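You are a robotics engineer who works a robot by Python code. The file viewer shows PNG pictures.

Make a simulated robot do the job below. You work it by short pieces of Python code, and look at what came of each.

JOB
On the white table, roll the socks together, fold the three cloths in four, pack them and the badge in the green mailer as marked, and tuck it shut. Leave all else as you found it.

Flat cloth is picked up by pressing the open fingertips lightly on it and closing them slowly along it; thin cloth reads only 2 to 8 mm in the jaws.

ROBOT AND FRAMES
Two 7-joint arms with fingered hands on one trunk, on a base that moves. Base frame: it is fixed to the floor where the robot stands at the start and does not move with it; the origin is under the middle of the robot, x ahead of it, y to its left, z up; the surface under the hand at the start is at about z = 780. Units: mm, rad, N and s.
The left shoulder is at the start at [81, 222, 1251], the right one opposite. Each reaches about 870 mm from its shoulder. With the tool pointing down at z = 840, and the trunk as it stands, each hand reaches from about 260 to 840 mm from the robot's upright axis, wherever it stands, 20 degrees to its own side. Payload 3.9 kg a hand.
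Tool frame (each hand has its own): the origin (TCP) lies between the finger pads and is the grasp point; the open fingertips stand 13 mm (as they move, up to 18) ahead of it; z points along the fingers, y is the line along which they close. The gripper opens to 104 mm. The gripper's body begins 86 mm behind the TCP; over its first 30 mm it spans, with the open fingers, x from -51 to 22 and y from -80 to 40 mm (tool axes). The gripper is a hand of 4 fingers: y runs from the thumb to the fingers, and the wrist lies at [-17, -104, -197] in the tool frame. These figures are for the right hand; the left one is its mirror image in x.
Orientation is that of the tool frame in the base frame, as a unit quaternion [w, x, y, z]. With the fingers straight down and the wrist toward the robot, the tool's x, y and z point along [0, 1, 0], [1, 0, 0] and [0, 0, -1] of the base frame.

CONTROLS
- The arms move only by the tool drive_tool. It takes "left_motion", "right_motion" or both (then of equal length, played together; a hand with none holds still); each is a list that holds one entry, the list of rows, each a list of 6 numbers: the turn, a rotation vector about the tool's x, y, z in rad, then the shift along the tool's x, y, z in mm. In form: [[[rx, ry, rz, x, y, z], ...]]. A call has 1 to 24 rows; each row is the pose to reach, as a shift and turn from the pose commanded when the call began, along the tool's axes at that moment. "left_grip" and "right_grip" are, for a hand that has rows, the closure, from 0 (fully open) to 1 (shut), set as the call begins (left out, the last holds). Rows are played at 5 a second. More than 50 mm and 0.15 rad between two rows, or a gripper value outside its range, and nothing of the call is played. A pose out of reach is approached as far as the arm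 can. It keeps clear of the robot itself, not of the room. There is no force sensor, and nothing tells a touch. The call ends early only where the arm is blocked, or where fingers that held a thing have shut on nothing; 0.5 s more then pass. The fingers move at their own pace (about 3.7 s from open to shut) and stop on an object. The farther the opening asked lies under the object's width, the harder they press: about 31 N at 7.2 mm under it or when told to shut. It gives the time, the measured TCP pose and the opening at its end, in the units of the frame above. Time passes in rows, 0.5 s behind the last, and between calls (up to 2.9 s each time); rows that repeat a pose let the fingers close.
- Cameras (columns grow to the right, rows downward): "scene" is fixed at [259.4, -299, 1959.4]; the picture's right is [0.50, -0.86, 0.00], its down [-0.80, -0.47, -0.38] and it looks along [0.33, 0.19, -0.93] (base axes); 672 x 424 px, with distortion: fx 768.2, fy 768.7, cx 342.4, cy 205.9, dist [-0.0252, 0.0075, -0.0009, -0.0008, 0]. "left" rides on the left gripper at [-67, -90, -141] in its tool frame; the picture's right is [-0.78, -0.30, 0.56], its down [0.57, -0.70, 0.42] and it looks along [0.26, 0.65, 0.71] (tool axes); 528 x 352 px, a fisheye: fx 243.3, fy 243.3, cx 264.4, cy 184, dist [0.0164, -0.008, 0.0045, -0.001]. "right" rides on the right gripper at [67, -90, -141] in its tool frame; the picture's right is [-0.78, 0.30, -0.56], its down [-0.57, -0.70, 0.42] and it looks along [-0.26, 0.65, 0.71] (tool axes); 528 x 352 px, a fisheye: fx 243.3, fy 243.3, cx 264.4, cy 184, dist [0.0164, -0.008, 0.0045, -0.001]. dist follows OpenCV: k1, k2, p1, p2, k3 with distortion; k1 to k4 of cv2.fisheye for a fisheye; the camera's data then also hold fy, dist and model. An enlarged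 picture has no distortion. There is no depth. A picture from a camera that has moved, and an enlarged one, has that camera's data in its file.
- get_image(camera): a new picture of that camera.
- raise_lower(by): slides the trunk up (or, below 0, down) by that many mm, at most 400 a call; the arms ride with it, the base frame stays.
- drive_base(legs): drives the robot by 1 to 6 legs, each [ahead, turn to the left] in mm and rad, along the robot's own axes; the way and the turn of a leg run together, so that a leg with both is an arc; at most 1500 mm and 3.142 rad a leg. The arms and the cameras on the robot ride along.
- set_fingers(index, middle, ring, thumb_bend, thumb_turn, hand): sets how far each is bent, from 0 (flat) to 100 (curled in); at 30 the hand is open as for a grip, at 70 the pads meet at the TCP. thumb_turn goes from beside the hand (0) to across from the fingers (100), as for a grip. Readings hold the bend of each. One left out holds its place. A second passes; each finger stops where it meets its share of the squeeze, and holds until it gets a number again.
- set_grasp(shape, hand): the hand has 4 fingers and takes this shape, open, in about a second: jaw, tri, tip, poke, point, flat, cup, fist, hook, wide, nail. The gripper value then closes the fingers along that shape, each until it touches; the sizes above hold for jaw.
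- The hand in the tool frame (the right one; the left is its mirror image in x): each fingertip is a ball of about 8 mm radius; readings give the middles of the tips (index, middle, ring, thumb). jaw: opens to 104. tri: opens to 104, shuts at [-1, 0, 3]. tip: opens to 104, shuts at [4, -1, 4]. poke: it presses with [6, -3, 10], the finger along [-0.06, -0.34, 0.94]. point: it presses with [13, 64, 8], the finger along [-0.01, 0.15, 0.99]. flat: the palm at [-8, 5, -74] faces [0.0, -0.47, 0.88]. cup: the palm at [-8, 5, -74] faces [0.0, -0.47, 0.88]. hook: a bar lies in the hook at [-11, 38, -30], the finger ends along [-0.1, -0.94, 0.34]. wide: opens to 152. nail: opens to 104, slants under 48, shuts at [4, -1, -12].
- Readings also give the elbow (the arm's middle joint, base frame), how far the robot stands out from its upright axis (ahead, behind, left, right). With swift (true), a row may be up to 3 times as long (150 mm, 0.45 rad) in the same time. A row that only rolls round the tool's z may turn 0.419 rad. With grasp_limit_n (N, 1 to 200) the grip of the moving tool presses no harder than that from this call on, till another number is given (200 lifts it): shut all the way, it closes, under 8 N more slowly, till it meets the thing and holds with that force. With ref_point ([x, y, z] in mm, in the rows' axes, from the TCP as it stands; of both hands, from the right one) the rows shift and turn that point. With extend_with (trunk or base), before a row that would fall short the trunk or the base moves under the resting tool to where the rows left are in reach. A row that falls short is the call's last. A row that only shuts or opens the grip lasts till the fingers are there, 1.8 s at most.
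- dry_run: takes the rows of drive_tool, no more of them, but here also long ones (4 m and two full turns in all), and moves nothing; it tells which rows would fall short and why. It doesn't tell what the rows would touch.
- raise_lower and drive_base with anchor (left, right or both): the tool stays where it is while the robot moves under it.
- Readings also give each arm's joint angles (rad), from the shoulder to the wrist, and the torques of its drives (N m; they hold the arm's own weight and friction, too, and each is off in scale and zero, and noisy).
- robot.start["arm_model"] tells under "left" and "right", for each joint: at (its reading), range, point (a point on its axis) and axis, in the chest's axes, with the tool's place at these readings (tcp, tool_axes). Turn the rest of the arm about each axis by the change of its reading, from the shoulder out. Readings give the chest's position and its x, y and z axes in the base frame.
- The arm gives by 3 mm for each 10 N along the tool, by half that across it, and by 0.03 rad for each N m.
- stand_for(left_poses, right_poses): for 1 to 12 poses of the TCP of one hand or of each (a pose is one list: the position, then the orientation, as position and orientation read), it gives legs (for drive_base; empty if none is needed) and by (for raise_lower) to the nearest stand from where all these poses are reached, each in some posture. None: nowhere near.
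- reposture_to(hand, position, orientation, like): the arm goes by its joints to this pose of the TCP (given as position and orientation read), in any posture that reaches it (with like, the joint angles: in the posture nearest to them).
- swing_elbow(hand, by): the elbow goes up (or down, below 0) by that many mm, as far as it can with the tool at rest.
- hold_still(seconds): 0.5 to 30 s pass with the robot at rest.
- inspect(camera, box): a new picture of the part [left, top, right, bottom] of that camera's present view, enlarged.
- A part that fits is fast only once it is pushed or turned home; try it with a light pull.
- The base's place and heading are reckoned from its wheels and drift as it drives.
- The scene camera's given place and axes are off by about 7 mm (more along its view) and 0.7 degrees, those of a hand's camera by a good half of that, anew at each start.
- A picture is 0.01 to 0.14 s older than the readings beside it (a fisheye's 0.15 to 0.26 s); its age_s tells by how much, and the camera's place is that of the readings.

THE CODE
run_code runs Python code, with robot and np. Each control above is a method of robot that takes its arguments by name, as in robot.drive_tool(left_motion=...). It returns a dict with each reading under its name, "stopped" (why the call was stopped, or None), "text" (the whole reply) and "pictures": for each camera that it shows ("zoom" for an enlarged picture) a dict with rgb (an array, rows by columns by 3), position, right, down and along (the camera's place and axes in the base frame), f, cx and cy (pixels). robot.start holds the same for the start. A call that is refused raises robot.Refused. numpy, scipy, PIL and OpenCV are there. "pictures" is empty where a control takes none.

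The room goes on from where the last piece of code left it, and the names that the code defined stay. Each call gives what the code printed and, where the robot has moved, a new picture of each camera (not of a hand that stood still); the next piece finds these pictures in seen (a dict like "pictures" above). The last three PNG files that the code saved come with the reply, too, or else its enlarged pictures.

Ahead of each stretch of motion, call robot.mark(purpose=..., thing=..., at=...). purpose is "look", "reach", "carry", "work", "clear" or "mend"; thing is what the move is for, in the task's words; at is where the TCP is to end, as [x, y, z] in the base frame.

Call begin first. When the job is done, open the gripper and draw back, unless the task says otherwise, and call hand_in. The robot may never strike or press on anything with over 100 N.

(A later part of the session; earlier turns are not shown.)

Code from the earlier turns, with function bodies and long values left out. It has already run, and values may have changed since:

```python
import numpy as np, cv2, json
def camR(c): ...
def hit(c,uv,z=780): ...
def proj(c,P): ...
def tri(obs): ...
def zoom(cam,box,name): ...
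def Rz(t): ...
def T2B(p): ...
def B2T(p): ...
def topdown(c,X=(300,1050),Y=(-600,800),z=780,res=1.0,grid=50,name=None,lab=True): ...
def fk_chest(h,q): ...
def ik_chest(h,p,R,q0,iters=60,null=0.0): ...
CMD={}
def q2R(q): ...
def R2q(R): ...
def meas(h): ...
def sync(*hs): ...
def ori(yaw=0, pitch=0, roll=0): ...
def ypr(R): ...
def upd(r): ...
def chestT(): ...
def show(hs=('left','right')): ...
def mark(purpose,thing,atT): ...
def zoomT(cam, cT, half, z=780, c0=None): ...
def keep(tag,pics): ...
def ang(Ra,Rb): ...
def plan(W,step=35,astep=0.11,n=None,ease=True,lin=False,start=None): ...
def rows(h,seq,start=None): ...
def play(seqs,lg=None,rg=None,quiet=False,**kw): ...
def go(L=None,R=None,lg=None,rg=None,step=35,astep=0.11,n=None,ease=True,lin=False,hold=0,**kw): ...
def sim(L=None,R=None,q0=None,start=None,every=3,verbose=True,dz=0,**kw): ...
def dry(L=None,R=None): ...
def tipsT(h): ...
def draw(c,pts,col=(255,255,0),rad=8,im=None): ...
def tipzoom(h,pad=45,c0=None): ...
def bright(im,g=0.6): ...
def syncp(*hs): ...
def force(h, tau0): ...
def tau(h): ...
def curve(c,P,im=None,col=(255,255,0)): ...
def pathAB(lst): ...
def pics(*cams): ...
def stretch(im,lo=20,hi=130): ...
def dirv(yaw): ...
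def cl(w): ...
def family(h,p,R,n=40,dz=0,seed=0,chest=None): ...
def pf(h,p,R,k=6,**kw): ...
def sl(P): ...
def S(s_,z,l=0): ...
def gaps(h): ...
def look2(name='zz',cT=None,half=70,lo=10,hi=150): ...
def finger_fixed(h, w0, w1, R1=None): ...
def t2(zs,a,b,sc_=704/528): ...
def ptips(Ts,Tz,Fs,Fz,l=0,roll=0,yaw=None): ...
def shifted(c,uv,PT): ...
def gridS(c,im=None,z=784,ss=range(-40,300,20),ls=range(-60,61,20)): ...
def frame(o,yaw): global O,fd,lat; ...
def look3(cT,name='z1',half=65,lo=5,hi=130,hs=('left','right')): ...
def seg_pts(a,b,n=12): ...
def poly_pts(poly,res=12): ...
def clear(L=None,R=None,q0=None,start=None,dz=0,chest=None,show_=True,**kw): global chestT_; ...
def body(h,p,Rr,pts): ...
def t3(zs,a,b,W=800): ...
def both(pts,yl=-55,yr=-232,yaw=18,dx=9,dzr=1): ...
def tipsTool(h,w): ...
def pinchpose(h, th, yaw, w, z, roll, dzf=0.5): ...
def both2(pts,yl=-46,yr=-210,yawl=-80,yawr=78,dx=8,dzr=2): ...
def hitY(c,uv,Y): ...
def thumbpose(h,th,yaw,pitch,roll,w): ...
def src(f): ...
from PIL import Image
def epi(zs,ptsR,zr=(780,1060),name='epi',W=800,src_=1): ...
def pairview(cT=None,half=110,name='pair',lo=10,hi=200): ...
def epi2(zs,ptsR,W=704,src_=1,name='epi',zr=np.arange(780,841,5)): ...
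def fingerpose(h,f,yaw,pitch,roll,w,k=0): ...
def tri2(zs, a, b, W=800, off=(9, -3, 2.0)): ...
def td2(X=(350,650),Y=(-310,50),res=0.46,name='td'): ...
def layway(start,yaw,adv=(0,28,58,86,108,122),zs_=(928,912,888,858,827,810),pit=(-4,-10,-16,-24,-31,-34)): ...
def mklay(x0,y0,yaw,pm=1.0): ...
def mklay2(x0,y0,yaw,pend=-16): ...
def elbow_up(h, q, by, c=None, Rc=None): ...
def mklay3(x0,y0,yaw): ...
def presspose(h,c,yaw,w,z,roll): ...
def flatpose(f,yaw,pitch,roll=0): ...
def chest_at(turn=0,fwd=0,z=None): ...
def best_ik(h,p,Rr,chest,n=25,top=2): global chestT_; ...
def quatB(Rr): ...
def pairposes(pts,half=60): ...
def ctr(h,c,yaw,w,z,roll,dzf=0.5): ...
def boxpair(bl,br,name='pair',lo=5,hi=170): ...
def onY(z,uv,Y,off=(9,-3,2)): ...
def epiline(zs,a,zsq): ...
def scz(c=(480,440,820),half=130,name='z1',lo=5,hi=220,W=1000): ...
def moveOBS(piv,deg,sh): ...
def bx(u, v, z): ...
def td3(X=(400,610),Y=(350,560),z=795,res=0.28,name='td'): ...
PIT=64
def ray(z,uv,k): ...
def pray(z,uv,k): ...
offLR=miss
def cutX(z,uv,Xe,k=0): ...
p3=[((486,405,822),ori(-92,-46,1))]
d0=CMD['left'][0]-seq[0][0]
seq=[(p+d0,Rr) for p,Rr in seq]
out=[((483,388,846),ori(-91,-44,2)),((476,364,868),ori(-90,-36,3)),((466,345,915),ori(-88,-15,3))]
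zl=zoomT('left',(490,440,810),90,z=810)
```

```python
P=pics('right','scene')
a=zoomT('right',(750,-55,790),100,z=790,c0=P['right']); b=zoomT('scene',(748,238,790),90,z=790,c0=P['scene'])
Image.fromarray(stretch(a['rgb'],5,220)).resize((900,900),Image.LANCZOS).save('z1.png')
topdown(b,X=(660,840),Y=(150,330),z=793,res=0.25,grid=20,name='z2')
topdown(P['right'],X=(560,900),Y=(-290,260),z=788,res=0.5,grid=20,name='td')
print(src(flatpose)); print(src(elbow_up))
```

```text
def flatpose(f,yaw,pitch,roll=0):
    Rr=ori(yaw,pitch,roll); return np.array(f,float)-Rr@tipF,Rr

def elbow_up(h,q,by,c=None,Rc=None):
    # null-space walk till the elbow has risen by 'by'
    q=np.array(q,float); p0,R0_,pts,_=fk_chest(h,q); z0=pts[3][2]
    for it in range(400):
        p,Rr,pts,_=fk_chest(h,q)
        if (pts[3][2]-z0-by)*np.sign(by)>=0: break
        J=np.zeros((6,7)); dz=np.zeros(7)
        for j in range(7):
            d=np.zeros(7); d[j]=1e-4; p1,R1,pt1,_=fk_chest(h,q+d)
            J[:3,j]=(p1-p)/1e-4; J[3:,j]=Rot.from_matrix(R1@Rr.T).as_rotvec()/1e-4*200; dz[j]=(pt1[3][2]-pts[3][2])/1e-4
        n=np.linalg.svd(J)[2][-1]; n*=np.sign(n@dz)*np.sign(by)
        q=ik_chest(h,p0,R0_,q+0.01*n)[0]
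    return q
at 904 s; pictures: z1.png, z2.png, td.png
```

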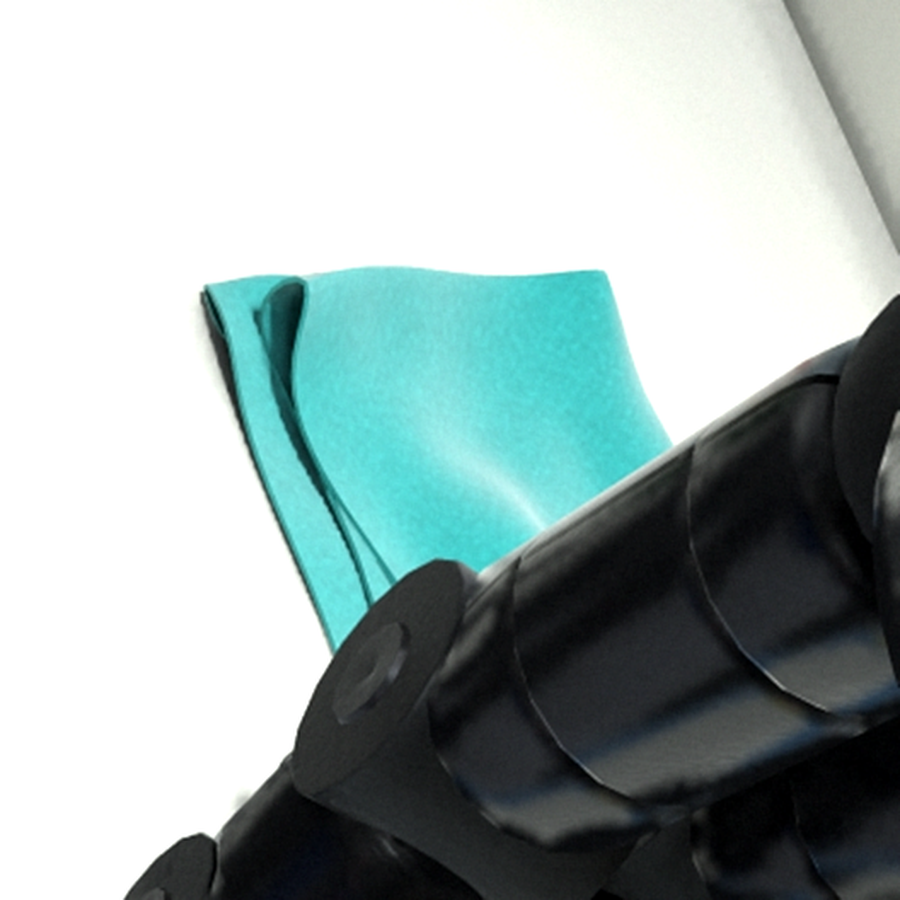

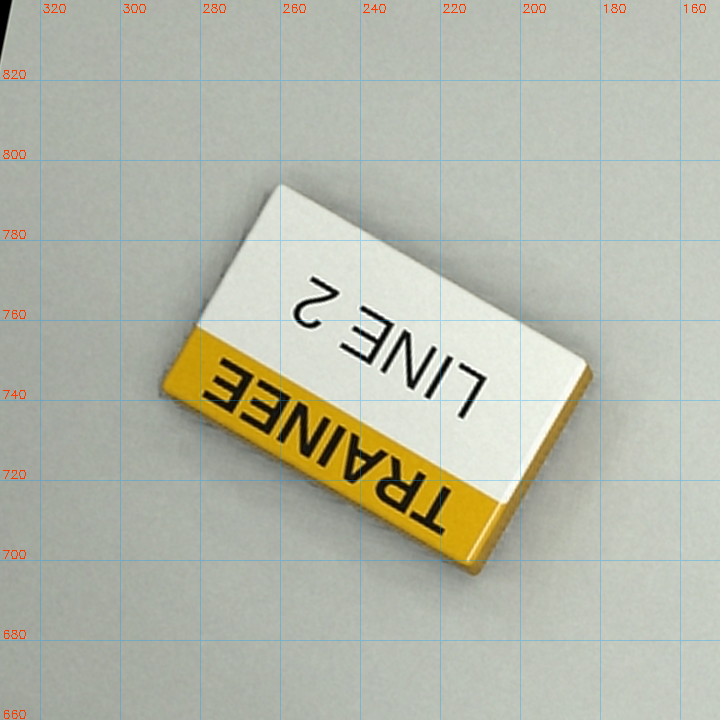

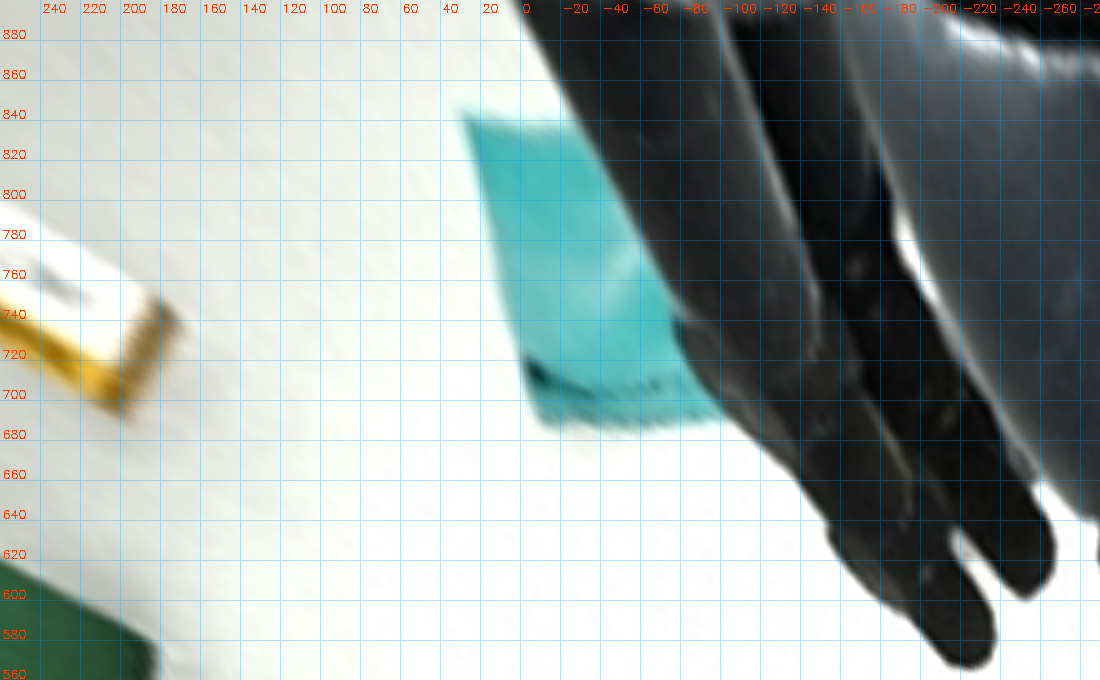

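```python
pC=[((467,265,965),ori(-83,0,2)),((460,160,990),ori(-65,10,0)),((470,55,992),ori(-42,10,0)),((560,-35,985),ori(-16,3,0)),((655,-55,965),ori(-4,-3,0))]
res=clear(L=pC); t=dry(L=pC)
c,Rc=chestT()
st={'left':(np.array([655,-55,865.]),ori(-4,-3,0))}
clear(L=[((677,-55,795),ori(-4,-5,0)),((500,-55,795),ori(-4,-5,0)),((380,-55,795),ori(-4,-5,0))],q0=res,start=st,dz=-100)
```

```text
left n 18 ikerr 0.1 margin 0.2 (4, 9) {'lid': (35, 'fing', 7), 'walls': (72, 'fing', 0), 'cab': (204, 'elbow', 13)} q [0.53, 0.4, -0.97, 1.59, 0.15, -1.24, 1.07] elb [ 330.7  228.5 1166.1]
arms (184, 'cam', 'fing', 15)
every row is in reach
left fingertips at the last pose, as now bent (base frame): [[399.0, -548.0, 960.0], [414.0, -535.0, 960.0], [430.0, -524.0, 964.0], [381.0, -511.0, 963.0]]
left n 12 ikerr 0.2 margin 0.5 (4, 11) {'lid': (42, 'fore1', 2), 'walls': (95, 'elbow', 5), 'cab': (58, 'elbow', 11)} q [-0.01, 0.56, -1.3, 2.01, -0.42, -1.33, 1.37] elb [ 164.2  286.1 1031.9]
arms (133, 'cam', 'fing', 7)
at 904 s; pictures: scene
```

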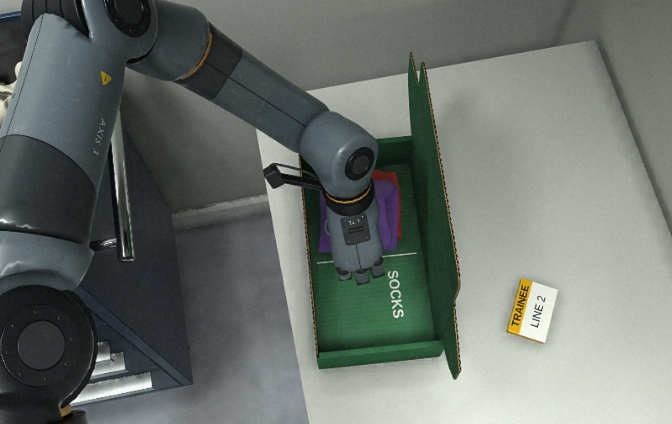

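```python
mark('reach','teal cloth',(677,-55,795))
go(L=pC,lg=cl(70),step=34,astep=0.12)
st={'left':(np.array([655,-55,865.]),ori(-4,-3,0))}
clear(L=[((677,-55,795),ori(-4,-5,0)),((500,-55,795),ori(-4,-5,0)),((380,-55,795),ori(-4,-5,0))],start=st,dz=-100)
P=pics('left')
topdown(P['left'],X=(640,860),Y=(-160,60),z=787,res=0.25,grid=20,name='td')
a=zoomT('left',(745,-55,790),85,z=790,c0=P['left']); Image.fromarray(stretch(a['rgb'],5,220)).resize((900,900),Image.LANCZOS).save('z1.png')
```

```text
left p [655.6 -54.2 965.3] ypr [-4.  -3.   0.2] w 68.1 dcmd [0.6 0.8 0.3] elb [ 334.2  231.8 1169.1] q [0.55, 0.42, -0.99, 1.6, 0.16, -1.24, 1.09]
chest [  81.2  -63.6 1391.7] head -1.4 t 907.8 stopped None
left n 12 ikerr 0.1 margin 0.5 (4, 11) {'lid': (40, 'fore1', 2), 'walls': (95, 'elbow', 5), 'cab': (62, 'elbow', 11)} q [0.01, 0.57, -1.32, 2.02, -0.4, -1.34, 1.39] elb [ 170.9  288.9 1032.8]
arms (133, 'cam', 'fing', 7)
at 908 s; pictures: scene, left, td.png, z1.png
```

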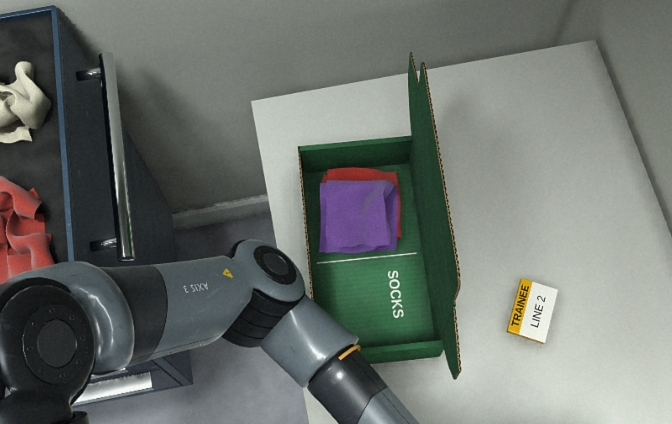

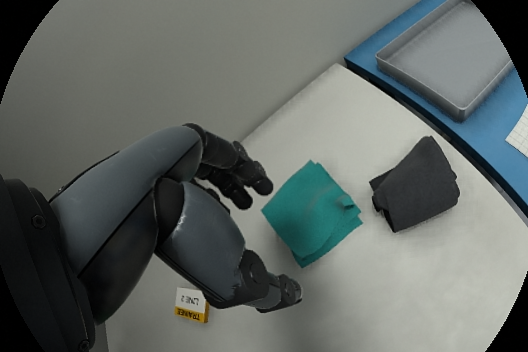

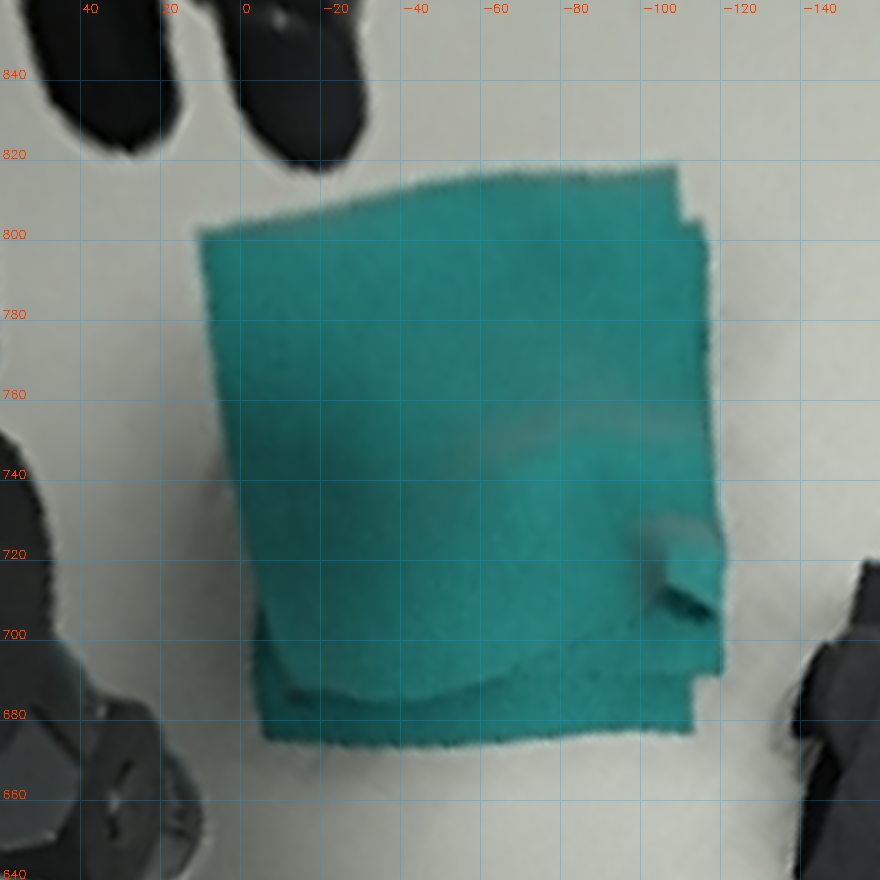

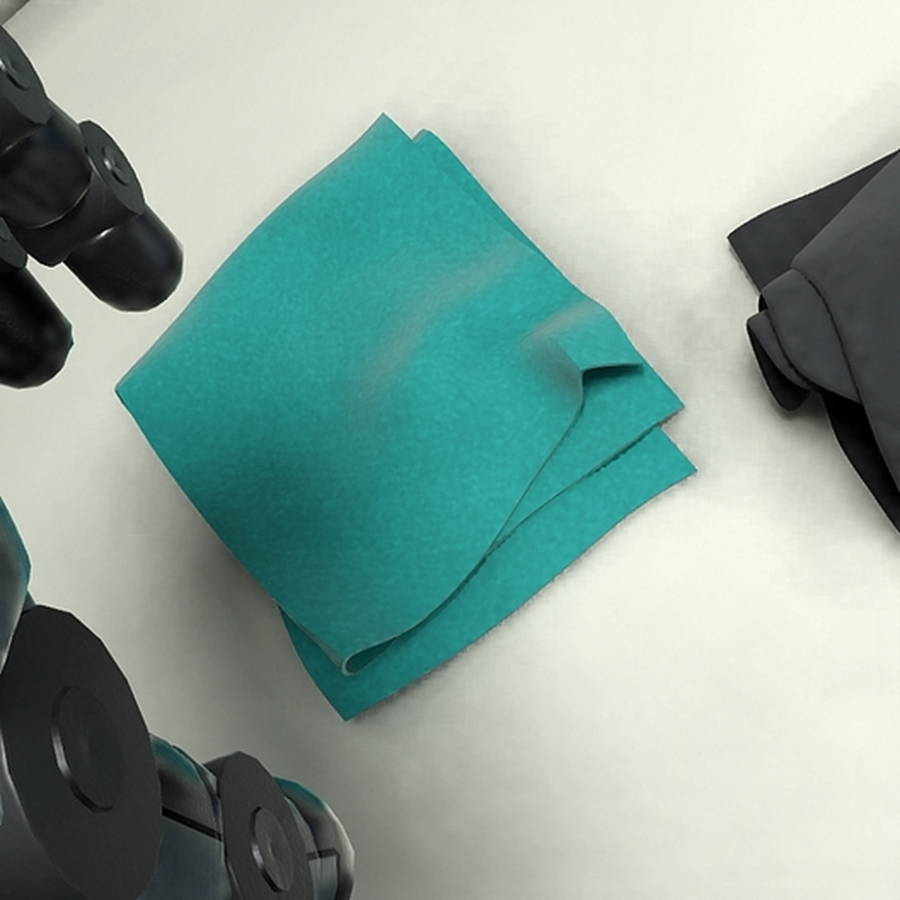

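```python
upd(robot.raise_lower(by=-100)); sync()
f0=fingerpose('left',(716,-69,791),0,-8,0,70)
go(L=[(f0[0]+[-4,0,25],f0[1]),f0],step=20)
print(tipsT('left').round(1))
zs=pairview((720,-60,800),half=80,lo=5,hi=200)
```

```text
left p [674.4 -60.9 799.8] ypr [ 0.2 -7.8 -0.2] w 68.1 dcmd [ 0.2 -0.8 -0.4] elb [ 345.5  189.9 1066.9] q [0.6, 0.28, -1.0, 1.27, 0.21, -1.12, 1.11]
chest [  81.1  -63.7 1290.9] head -1.4 t 911.0 stopped None
[[715.9 -72.3 790. ]
 [715.6 -49.5 789.8]
 [715.9 -27.6 794.5]
 [631.6 -61.3 802.8]]
at 911 s; pictures: scene, right, left, pair.png
```

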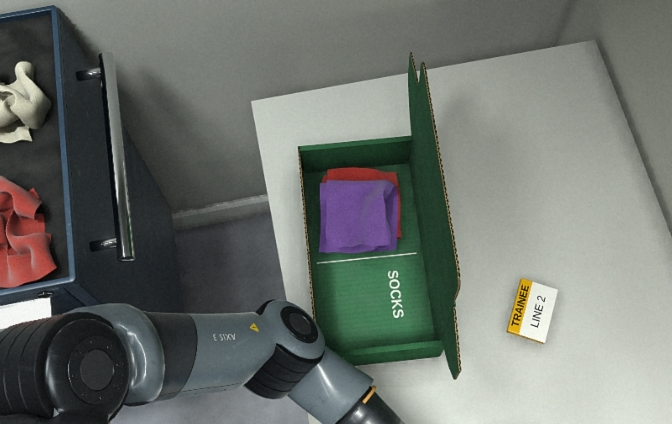

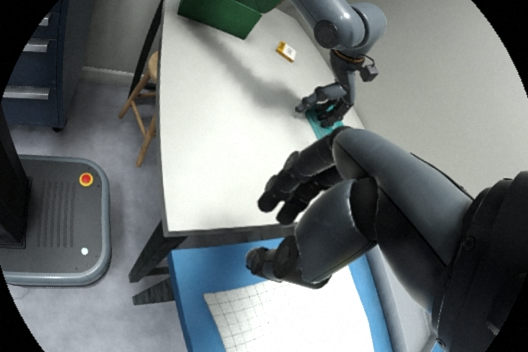

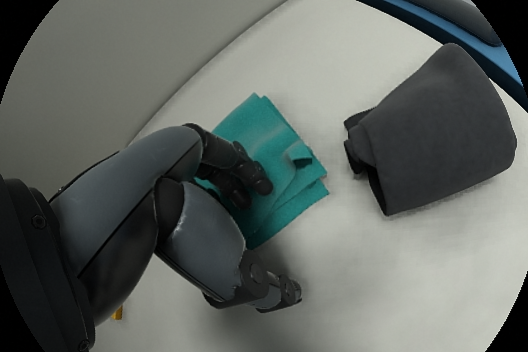

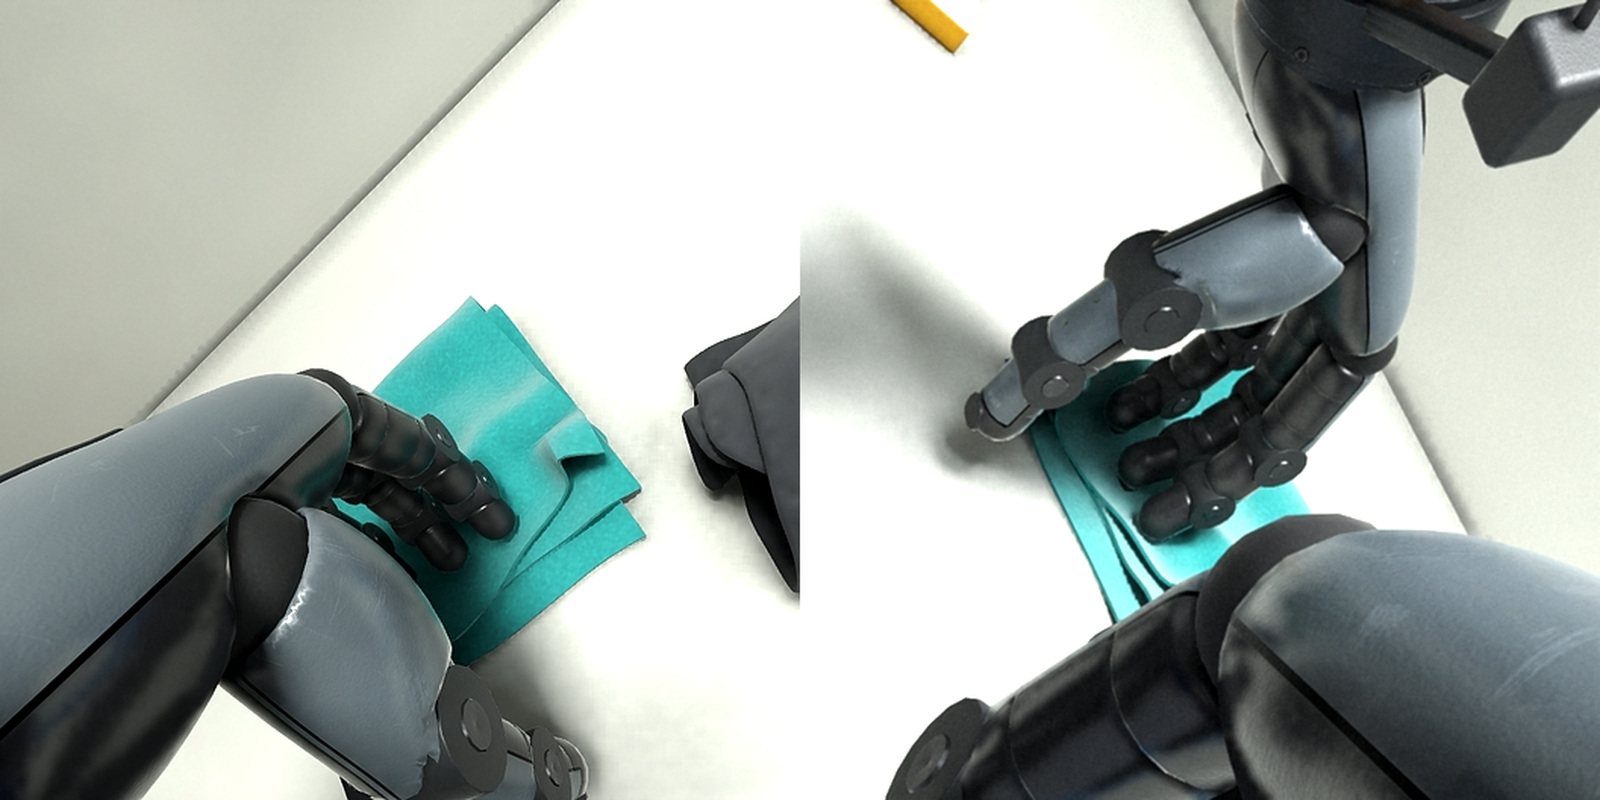

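```python
mark('carry','teal cloth',(330,-60,797))
p,Rr=CMD['left']
play({'left':[(p+[-d,0,-0.8],Rr) for d in (1,5,10,15,19)]})
print(tipsT('left').round(1))
P=pics('left')
topdown(P['left'],X=(620,840),Y=(-160,60),z=785,res=0.25,grid=20,name='td')
zs=pairview((700,-60,800),half=80,lo=5,hi=200)
```

```text
left p [655.6 -60.7 799.5] ypr [ 0.2 -7.6 -0.2] w 69.5 dcmd [ 0.3 -0.6  0.1] elb [ 334.   199.8 1059. ] q [0.55, 0.3, -1.01, 1.35, 0.16, -1.15, 1.14]
chest [  80.7  -63.5 1290.9] head -1.4 t 912.4 stopped None
[[697.1 -72.2 789.9]
 [697.7 -48.8 789.5]
 [697.  -27.5 794.4]
 [612.8 -61.2 802.4]]
at 912 s; pictures: scene, left, td.png, pair.png
```

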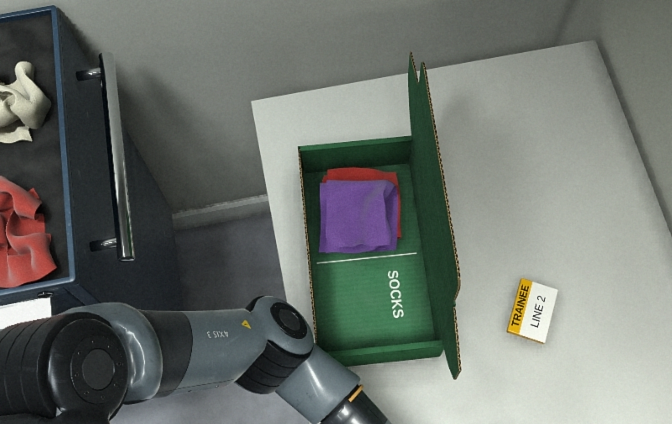

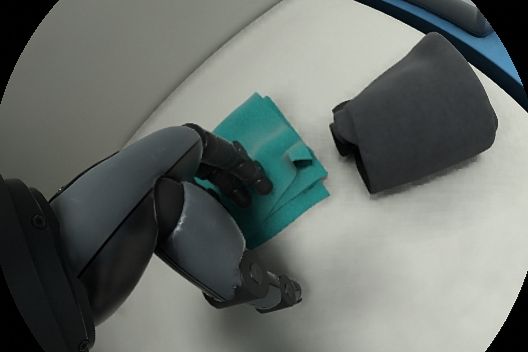

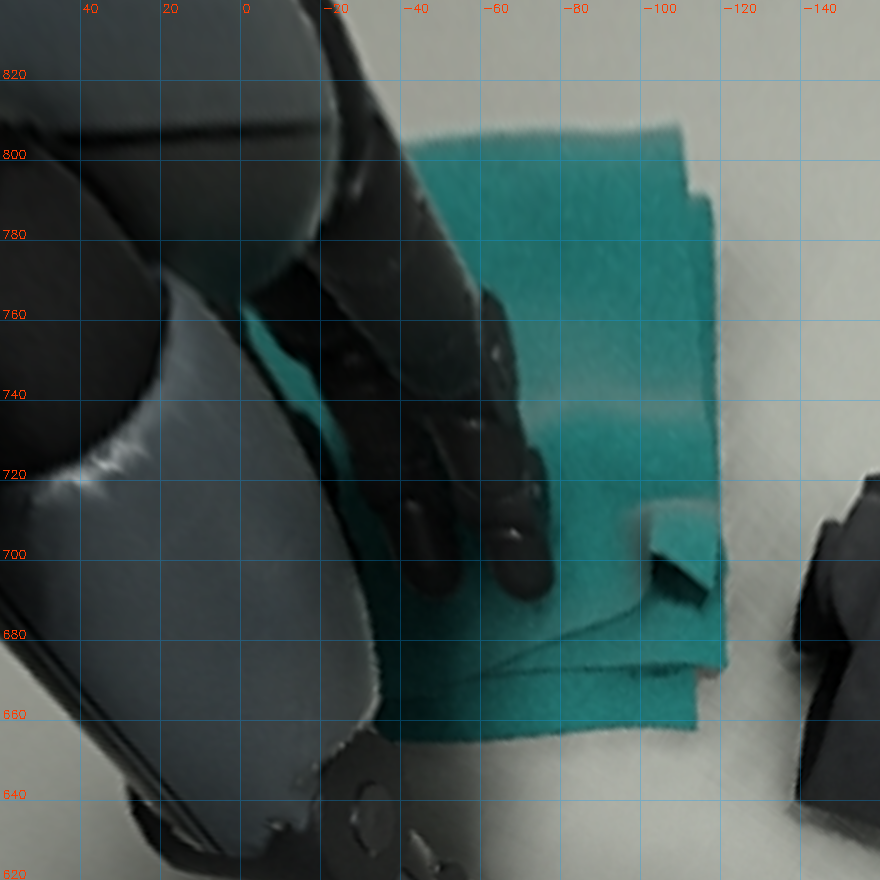

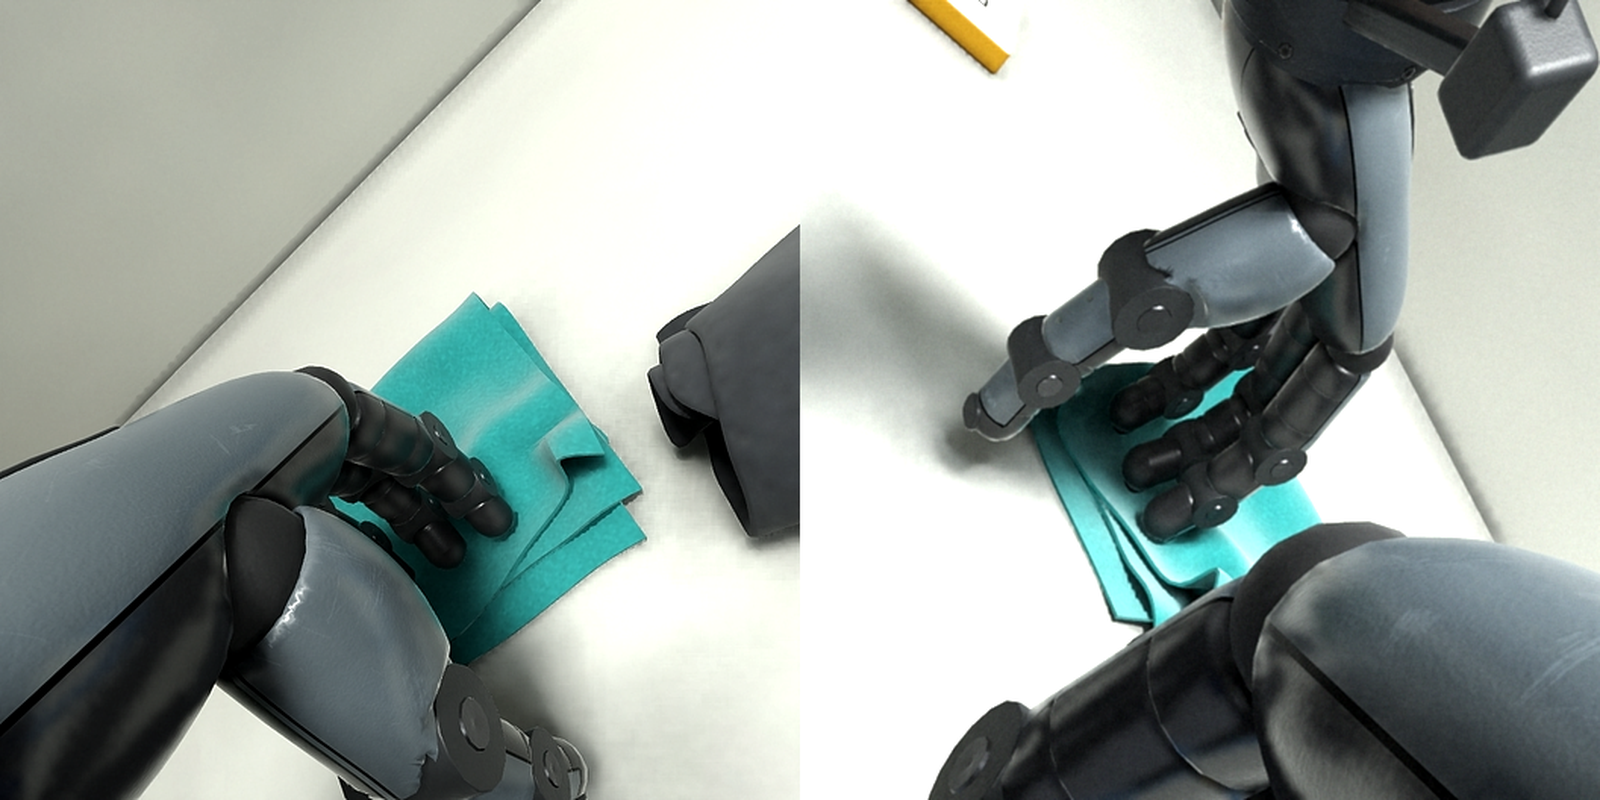

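```python
pD=[fingerpose('left',f_,0,pt,0,70) for f_,pt in [((640,-69,789.3),-7),((540,-69,788.3),-7),((440,-69,787.3),-6),((400,-69,787),0),((372,-69,786.5),8)]]
res=clear(L=pD); t=dry(L=pD)
if 'every row' in t:
    go(L=pD,step=24)
    print(tipsT('left').round(1))
    P=td2(X=(290,510),Y=(-160,40),res=0.3)
    zs=pairview((370,-60,790),half=80,lo=5,hi=200)
```

```text
left n 11 ikerr 0.0 margin 0.54 (4, 8) {'lid': (64, 'fore2', 0), 'walls': (98, 'elbow', 2), 'cab': (41, 'elbow', 10)} q [-0.09, 0.56, -1.48, 1.9, -0.84, -1.35, 1.7] elb [ 135.   287.6 1031.7]
arms (123, 'cam', 'fing', 4)
every row is in reach
left fingertips at the last pose, as now bent (base frame): [[192.0, -327.0, 785.0], [209.0, -313.0, 785.0], [224.0, -297.0, 789.0], [144.0, -257.0, 774.0]]
left p [330.5 -62.7 786. ] ypr [ 0.2  8.8 -0.3] w 69.5 dcmd [ 1.1 -2.6  2.2] elb [ 141.7  287.1 1031. ] q [-0.06, 0.56, -1.51, 1.89, -0.85, -1.37, 1.72]
chest [  81.1  -63.4 1291.3] head -1.4 t 915.8 stopped None
[[373.  -74.1 788.5]
 [374.  -52.3 788.6]
 [371.7 -29.4 792.8]
 [288.6 -63.2 776.7]]
at 916 s; pictures: scene, left, td.png, pair.png
```

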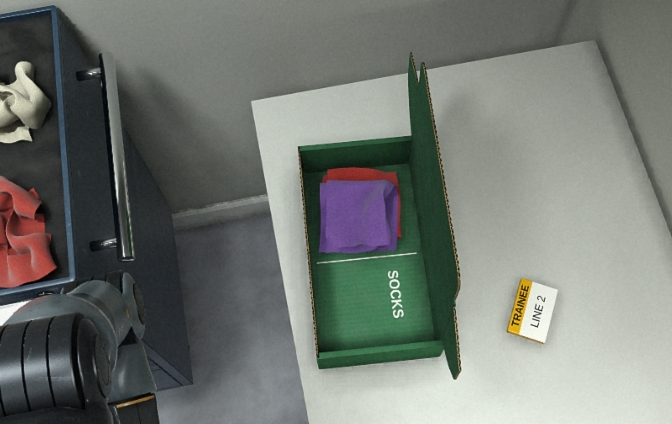

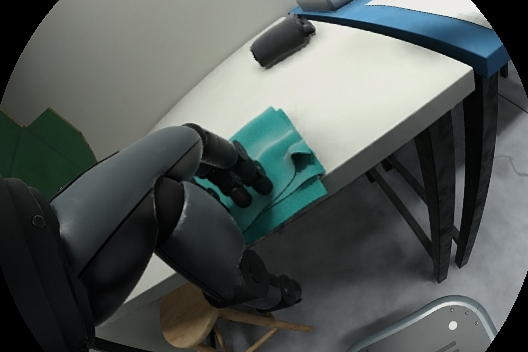

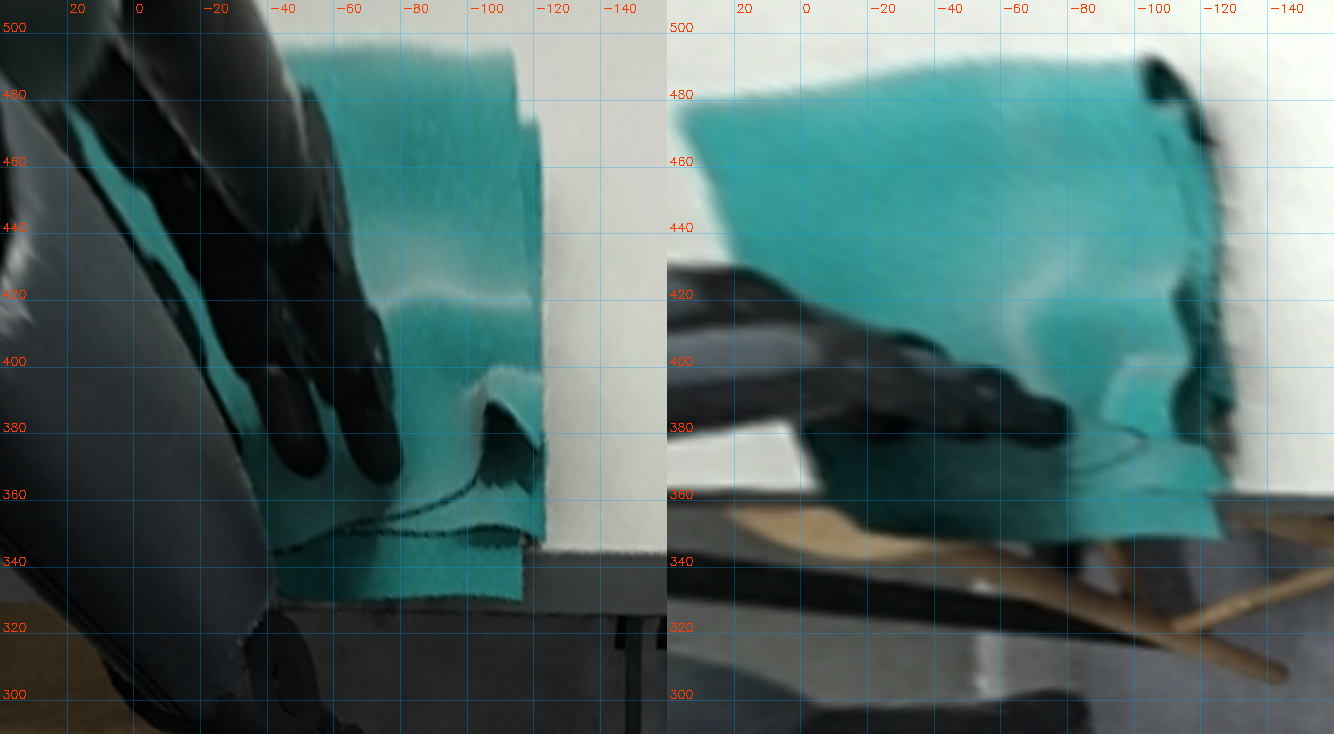

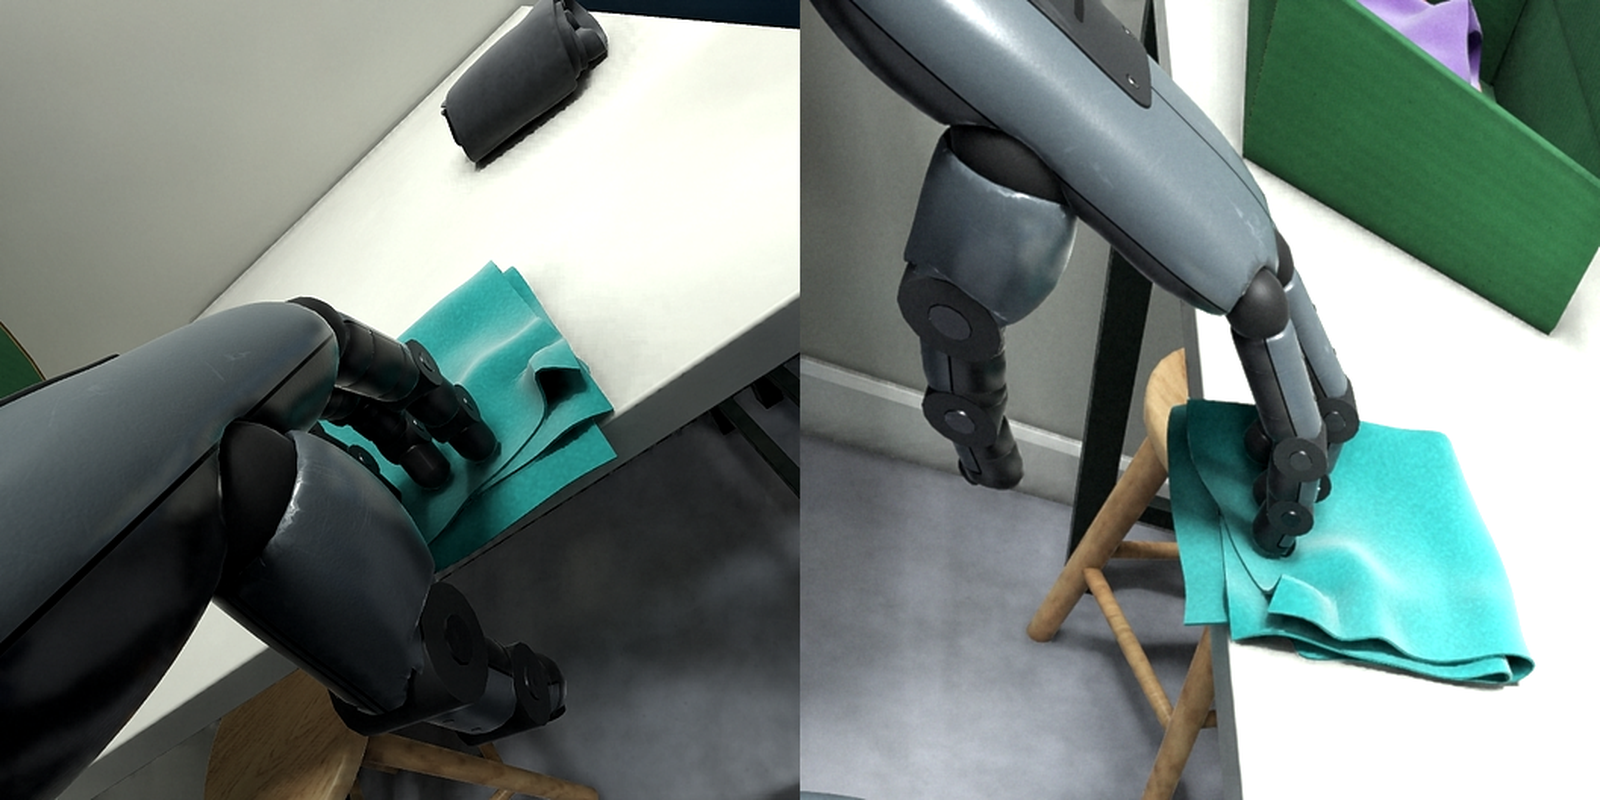

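```python
mark('reach','teal cloth',(312,-62,780))
pE=[fingerpose('left',(364,-69,786.5),0,12,0,70),fingerpose('left',(356,-69,786),0,16,0,70)]
go(L=pE,n=3,ease=False,quiet=True)
pre=thumbpose('left',(294,-62,732),0,PIT,0,80)
pS=[fingerpose('left',(355,-70,802),0,26,0,76),fingerpose('left',(345,-71,815),0,46,0,80),pre]
res=clear(L=pS); t=dry(L=pS)
if 'every row' in t:
    go(L=pS,lg=cl(80),step=20,astep=0.11)
    print(tipsT('left').round(1))
    zs=pairview((335,-60,765),half=70,lo=5,hi=170)
```

```text
left n 9 ikerr 0.0 margin 0.17 (6, 8) {'lid': (279, 'fing', 0), 'walls': (209, 'elbow', 8), 'cab': (41, 'upper', 0)} q [-0.05, 0.24, -1.67, 0.96, -1.67, -1.84, 2.4] elb [ 138.4  199.1 1004.2]
arms (227, 'fing', 'fing', 0)
every row is in reach
left fingertips at the last pose, as now bent (base frame): [[166.0, -301.0, 812.0], [182.0, -286.0, 813.0], [196.0, -268.0, 814.0], [148.0, -265.0, 736.0]]
left p [312.7 -64.8 775.5] ypr [ 0.1 64.2  0. ] w 78.3 dcmd [ 0.3 -2.8 -1.4] elb [ 138.9  194.9 1003. ] q [-0.05, 0.23, -1.67, 0.94, -1.66, -1.84, 2.41]
chest [  81.2  -63.8 1290.9] head -1.4 t 919.1 stopped None
[[337.3 -75.4 816.7]
 [335.7 -53.8 815.8]
 [332.8 -30.8 818.5]
 [294.  -64.3 730.8]]
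at 919 s; pictures: scene, left, pair.png
```

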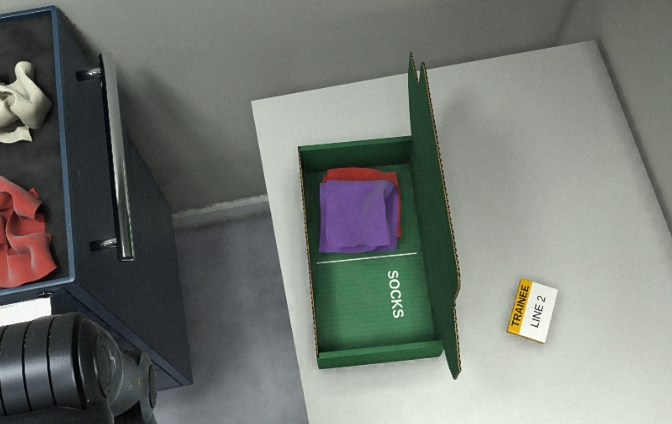

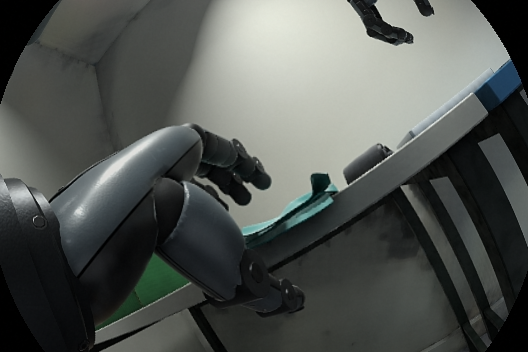

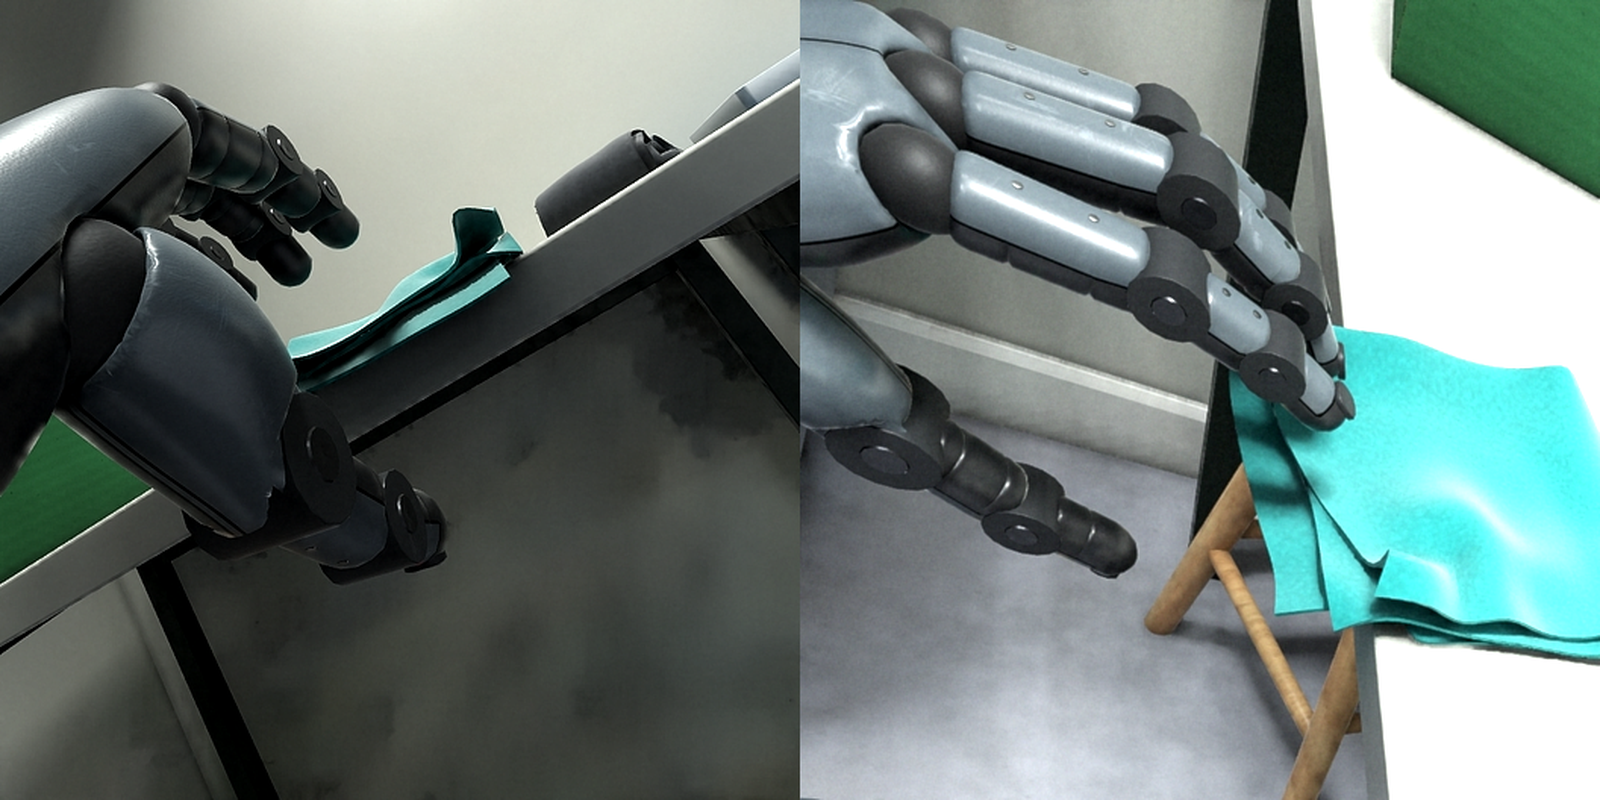

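```python
print('edge top',cutX(zs[0],(560,230),353),cutX(zs[0],(100,520),353),'bottom',cutX(zs[0],(560,320),353))
print(tri2(zs,(508,278),(1276,612),off=offLR),tri2(zs,(523,254),(1335,630),off=offLR),tri2(zs,(503,232),(1375,598),off=offLR))
print('hem',[cutX(zs[0],uv,328) for uv in [(508,278),(400,342),(320,388)]])
zs=pairview((340,-85,775),half=36,lo=0,hi=130)
```

```text
edge top [353.0, -138.0, 772.0] [353.0, 92.0, 777.0] bottom [353.0, -121.0, 748.0]
(array([ 328. , -114.4,  769.5]), array([3.8, 3.8])) (array([ 343. , -121.5,  774.4]), array([3.9, 3.9])) (array([ 352.1, -118.8,  786.4]), array([5.6, 5.6]))
hem [[328.0, -117.0, 767.0], [328.0, -77.0, 769.0], [328.0, -45.0, 770.0]]
at 919 s; pictures: pair.png
```

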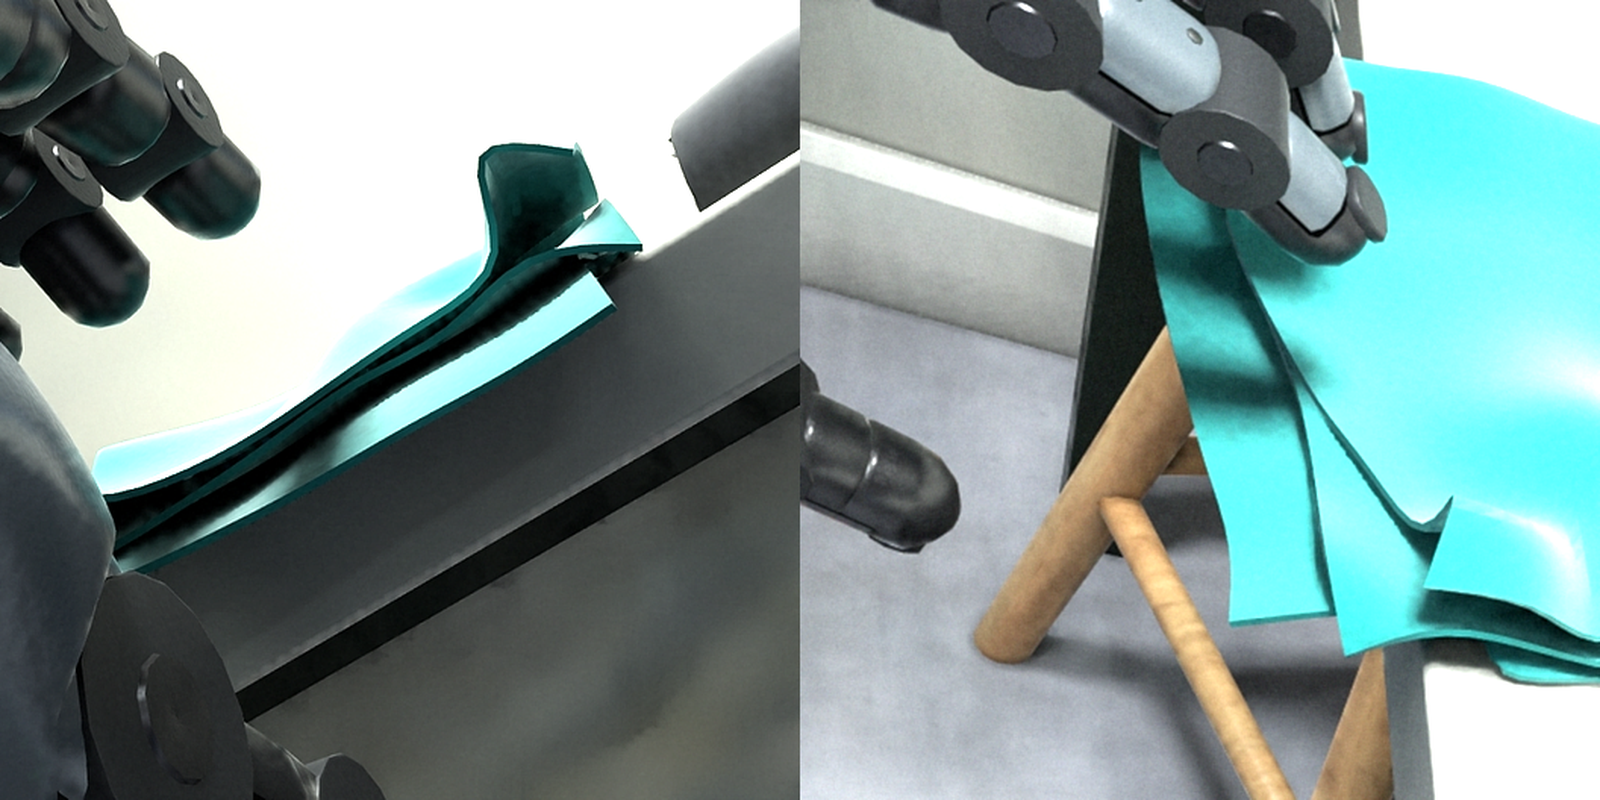

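```python
P=pics('right','left')
a=zoomT('right',(385,-122,787),32,z=787,c0=P['right']); b=zoomT('right',(440,-118,787),55,z=787,c0=P['right'])
Image.fromarray(np.hstack([cv2.resize(stretch(z['rgb'],0,200),(800,800),interpolation=cv2.INTER_CUBIC) for z in (a,b)])).save('z1.png')
uv=proj(P['left'],T2B(np.array([[345,-115,775.]])))[0]
z=robot.inspect(camera='left',box=[int(uv[0]-22),int(uv[1]-22),int(uv[0]+22),int(uv[1]+22)])['pictures']['zoom']
Image.fromarray(stretch(z['rgb'],0,70)).resize((800,800),Image.LANCZOS).save('z2.png')
```

```text
at 919 s; pictures: z1.png, z2.png
```

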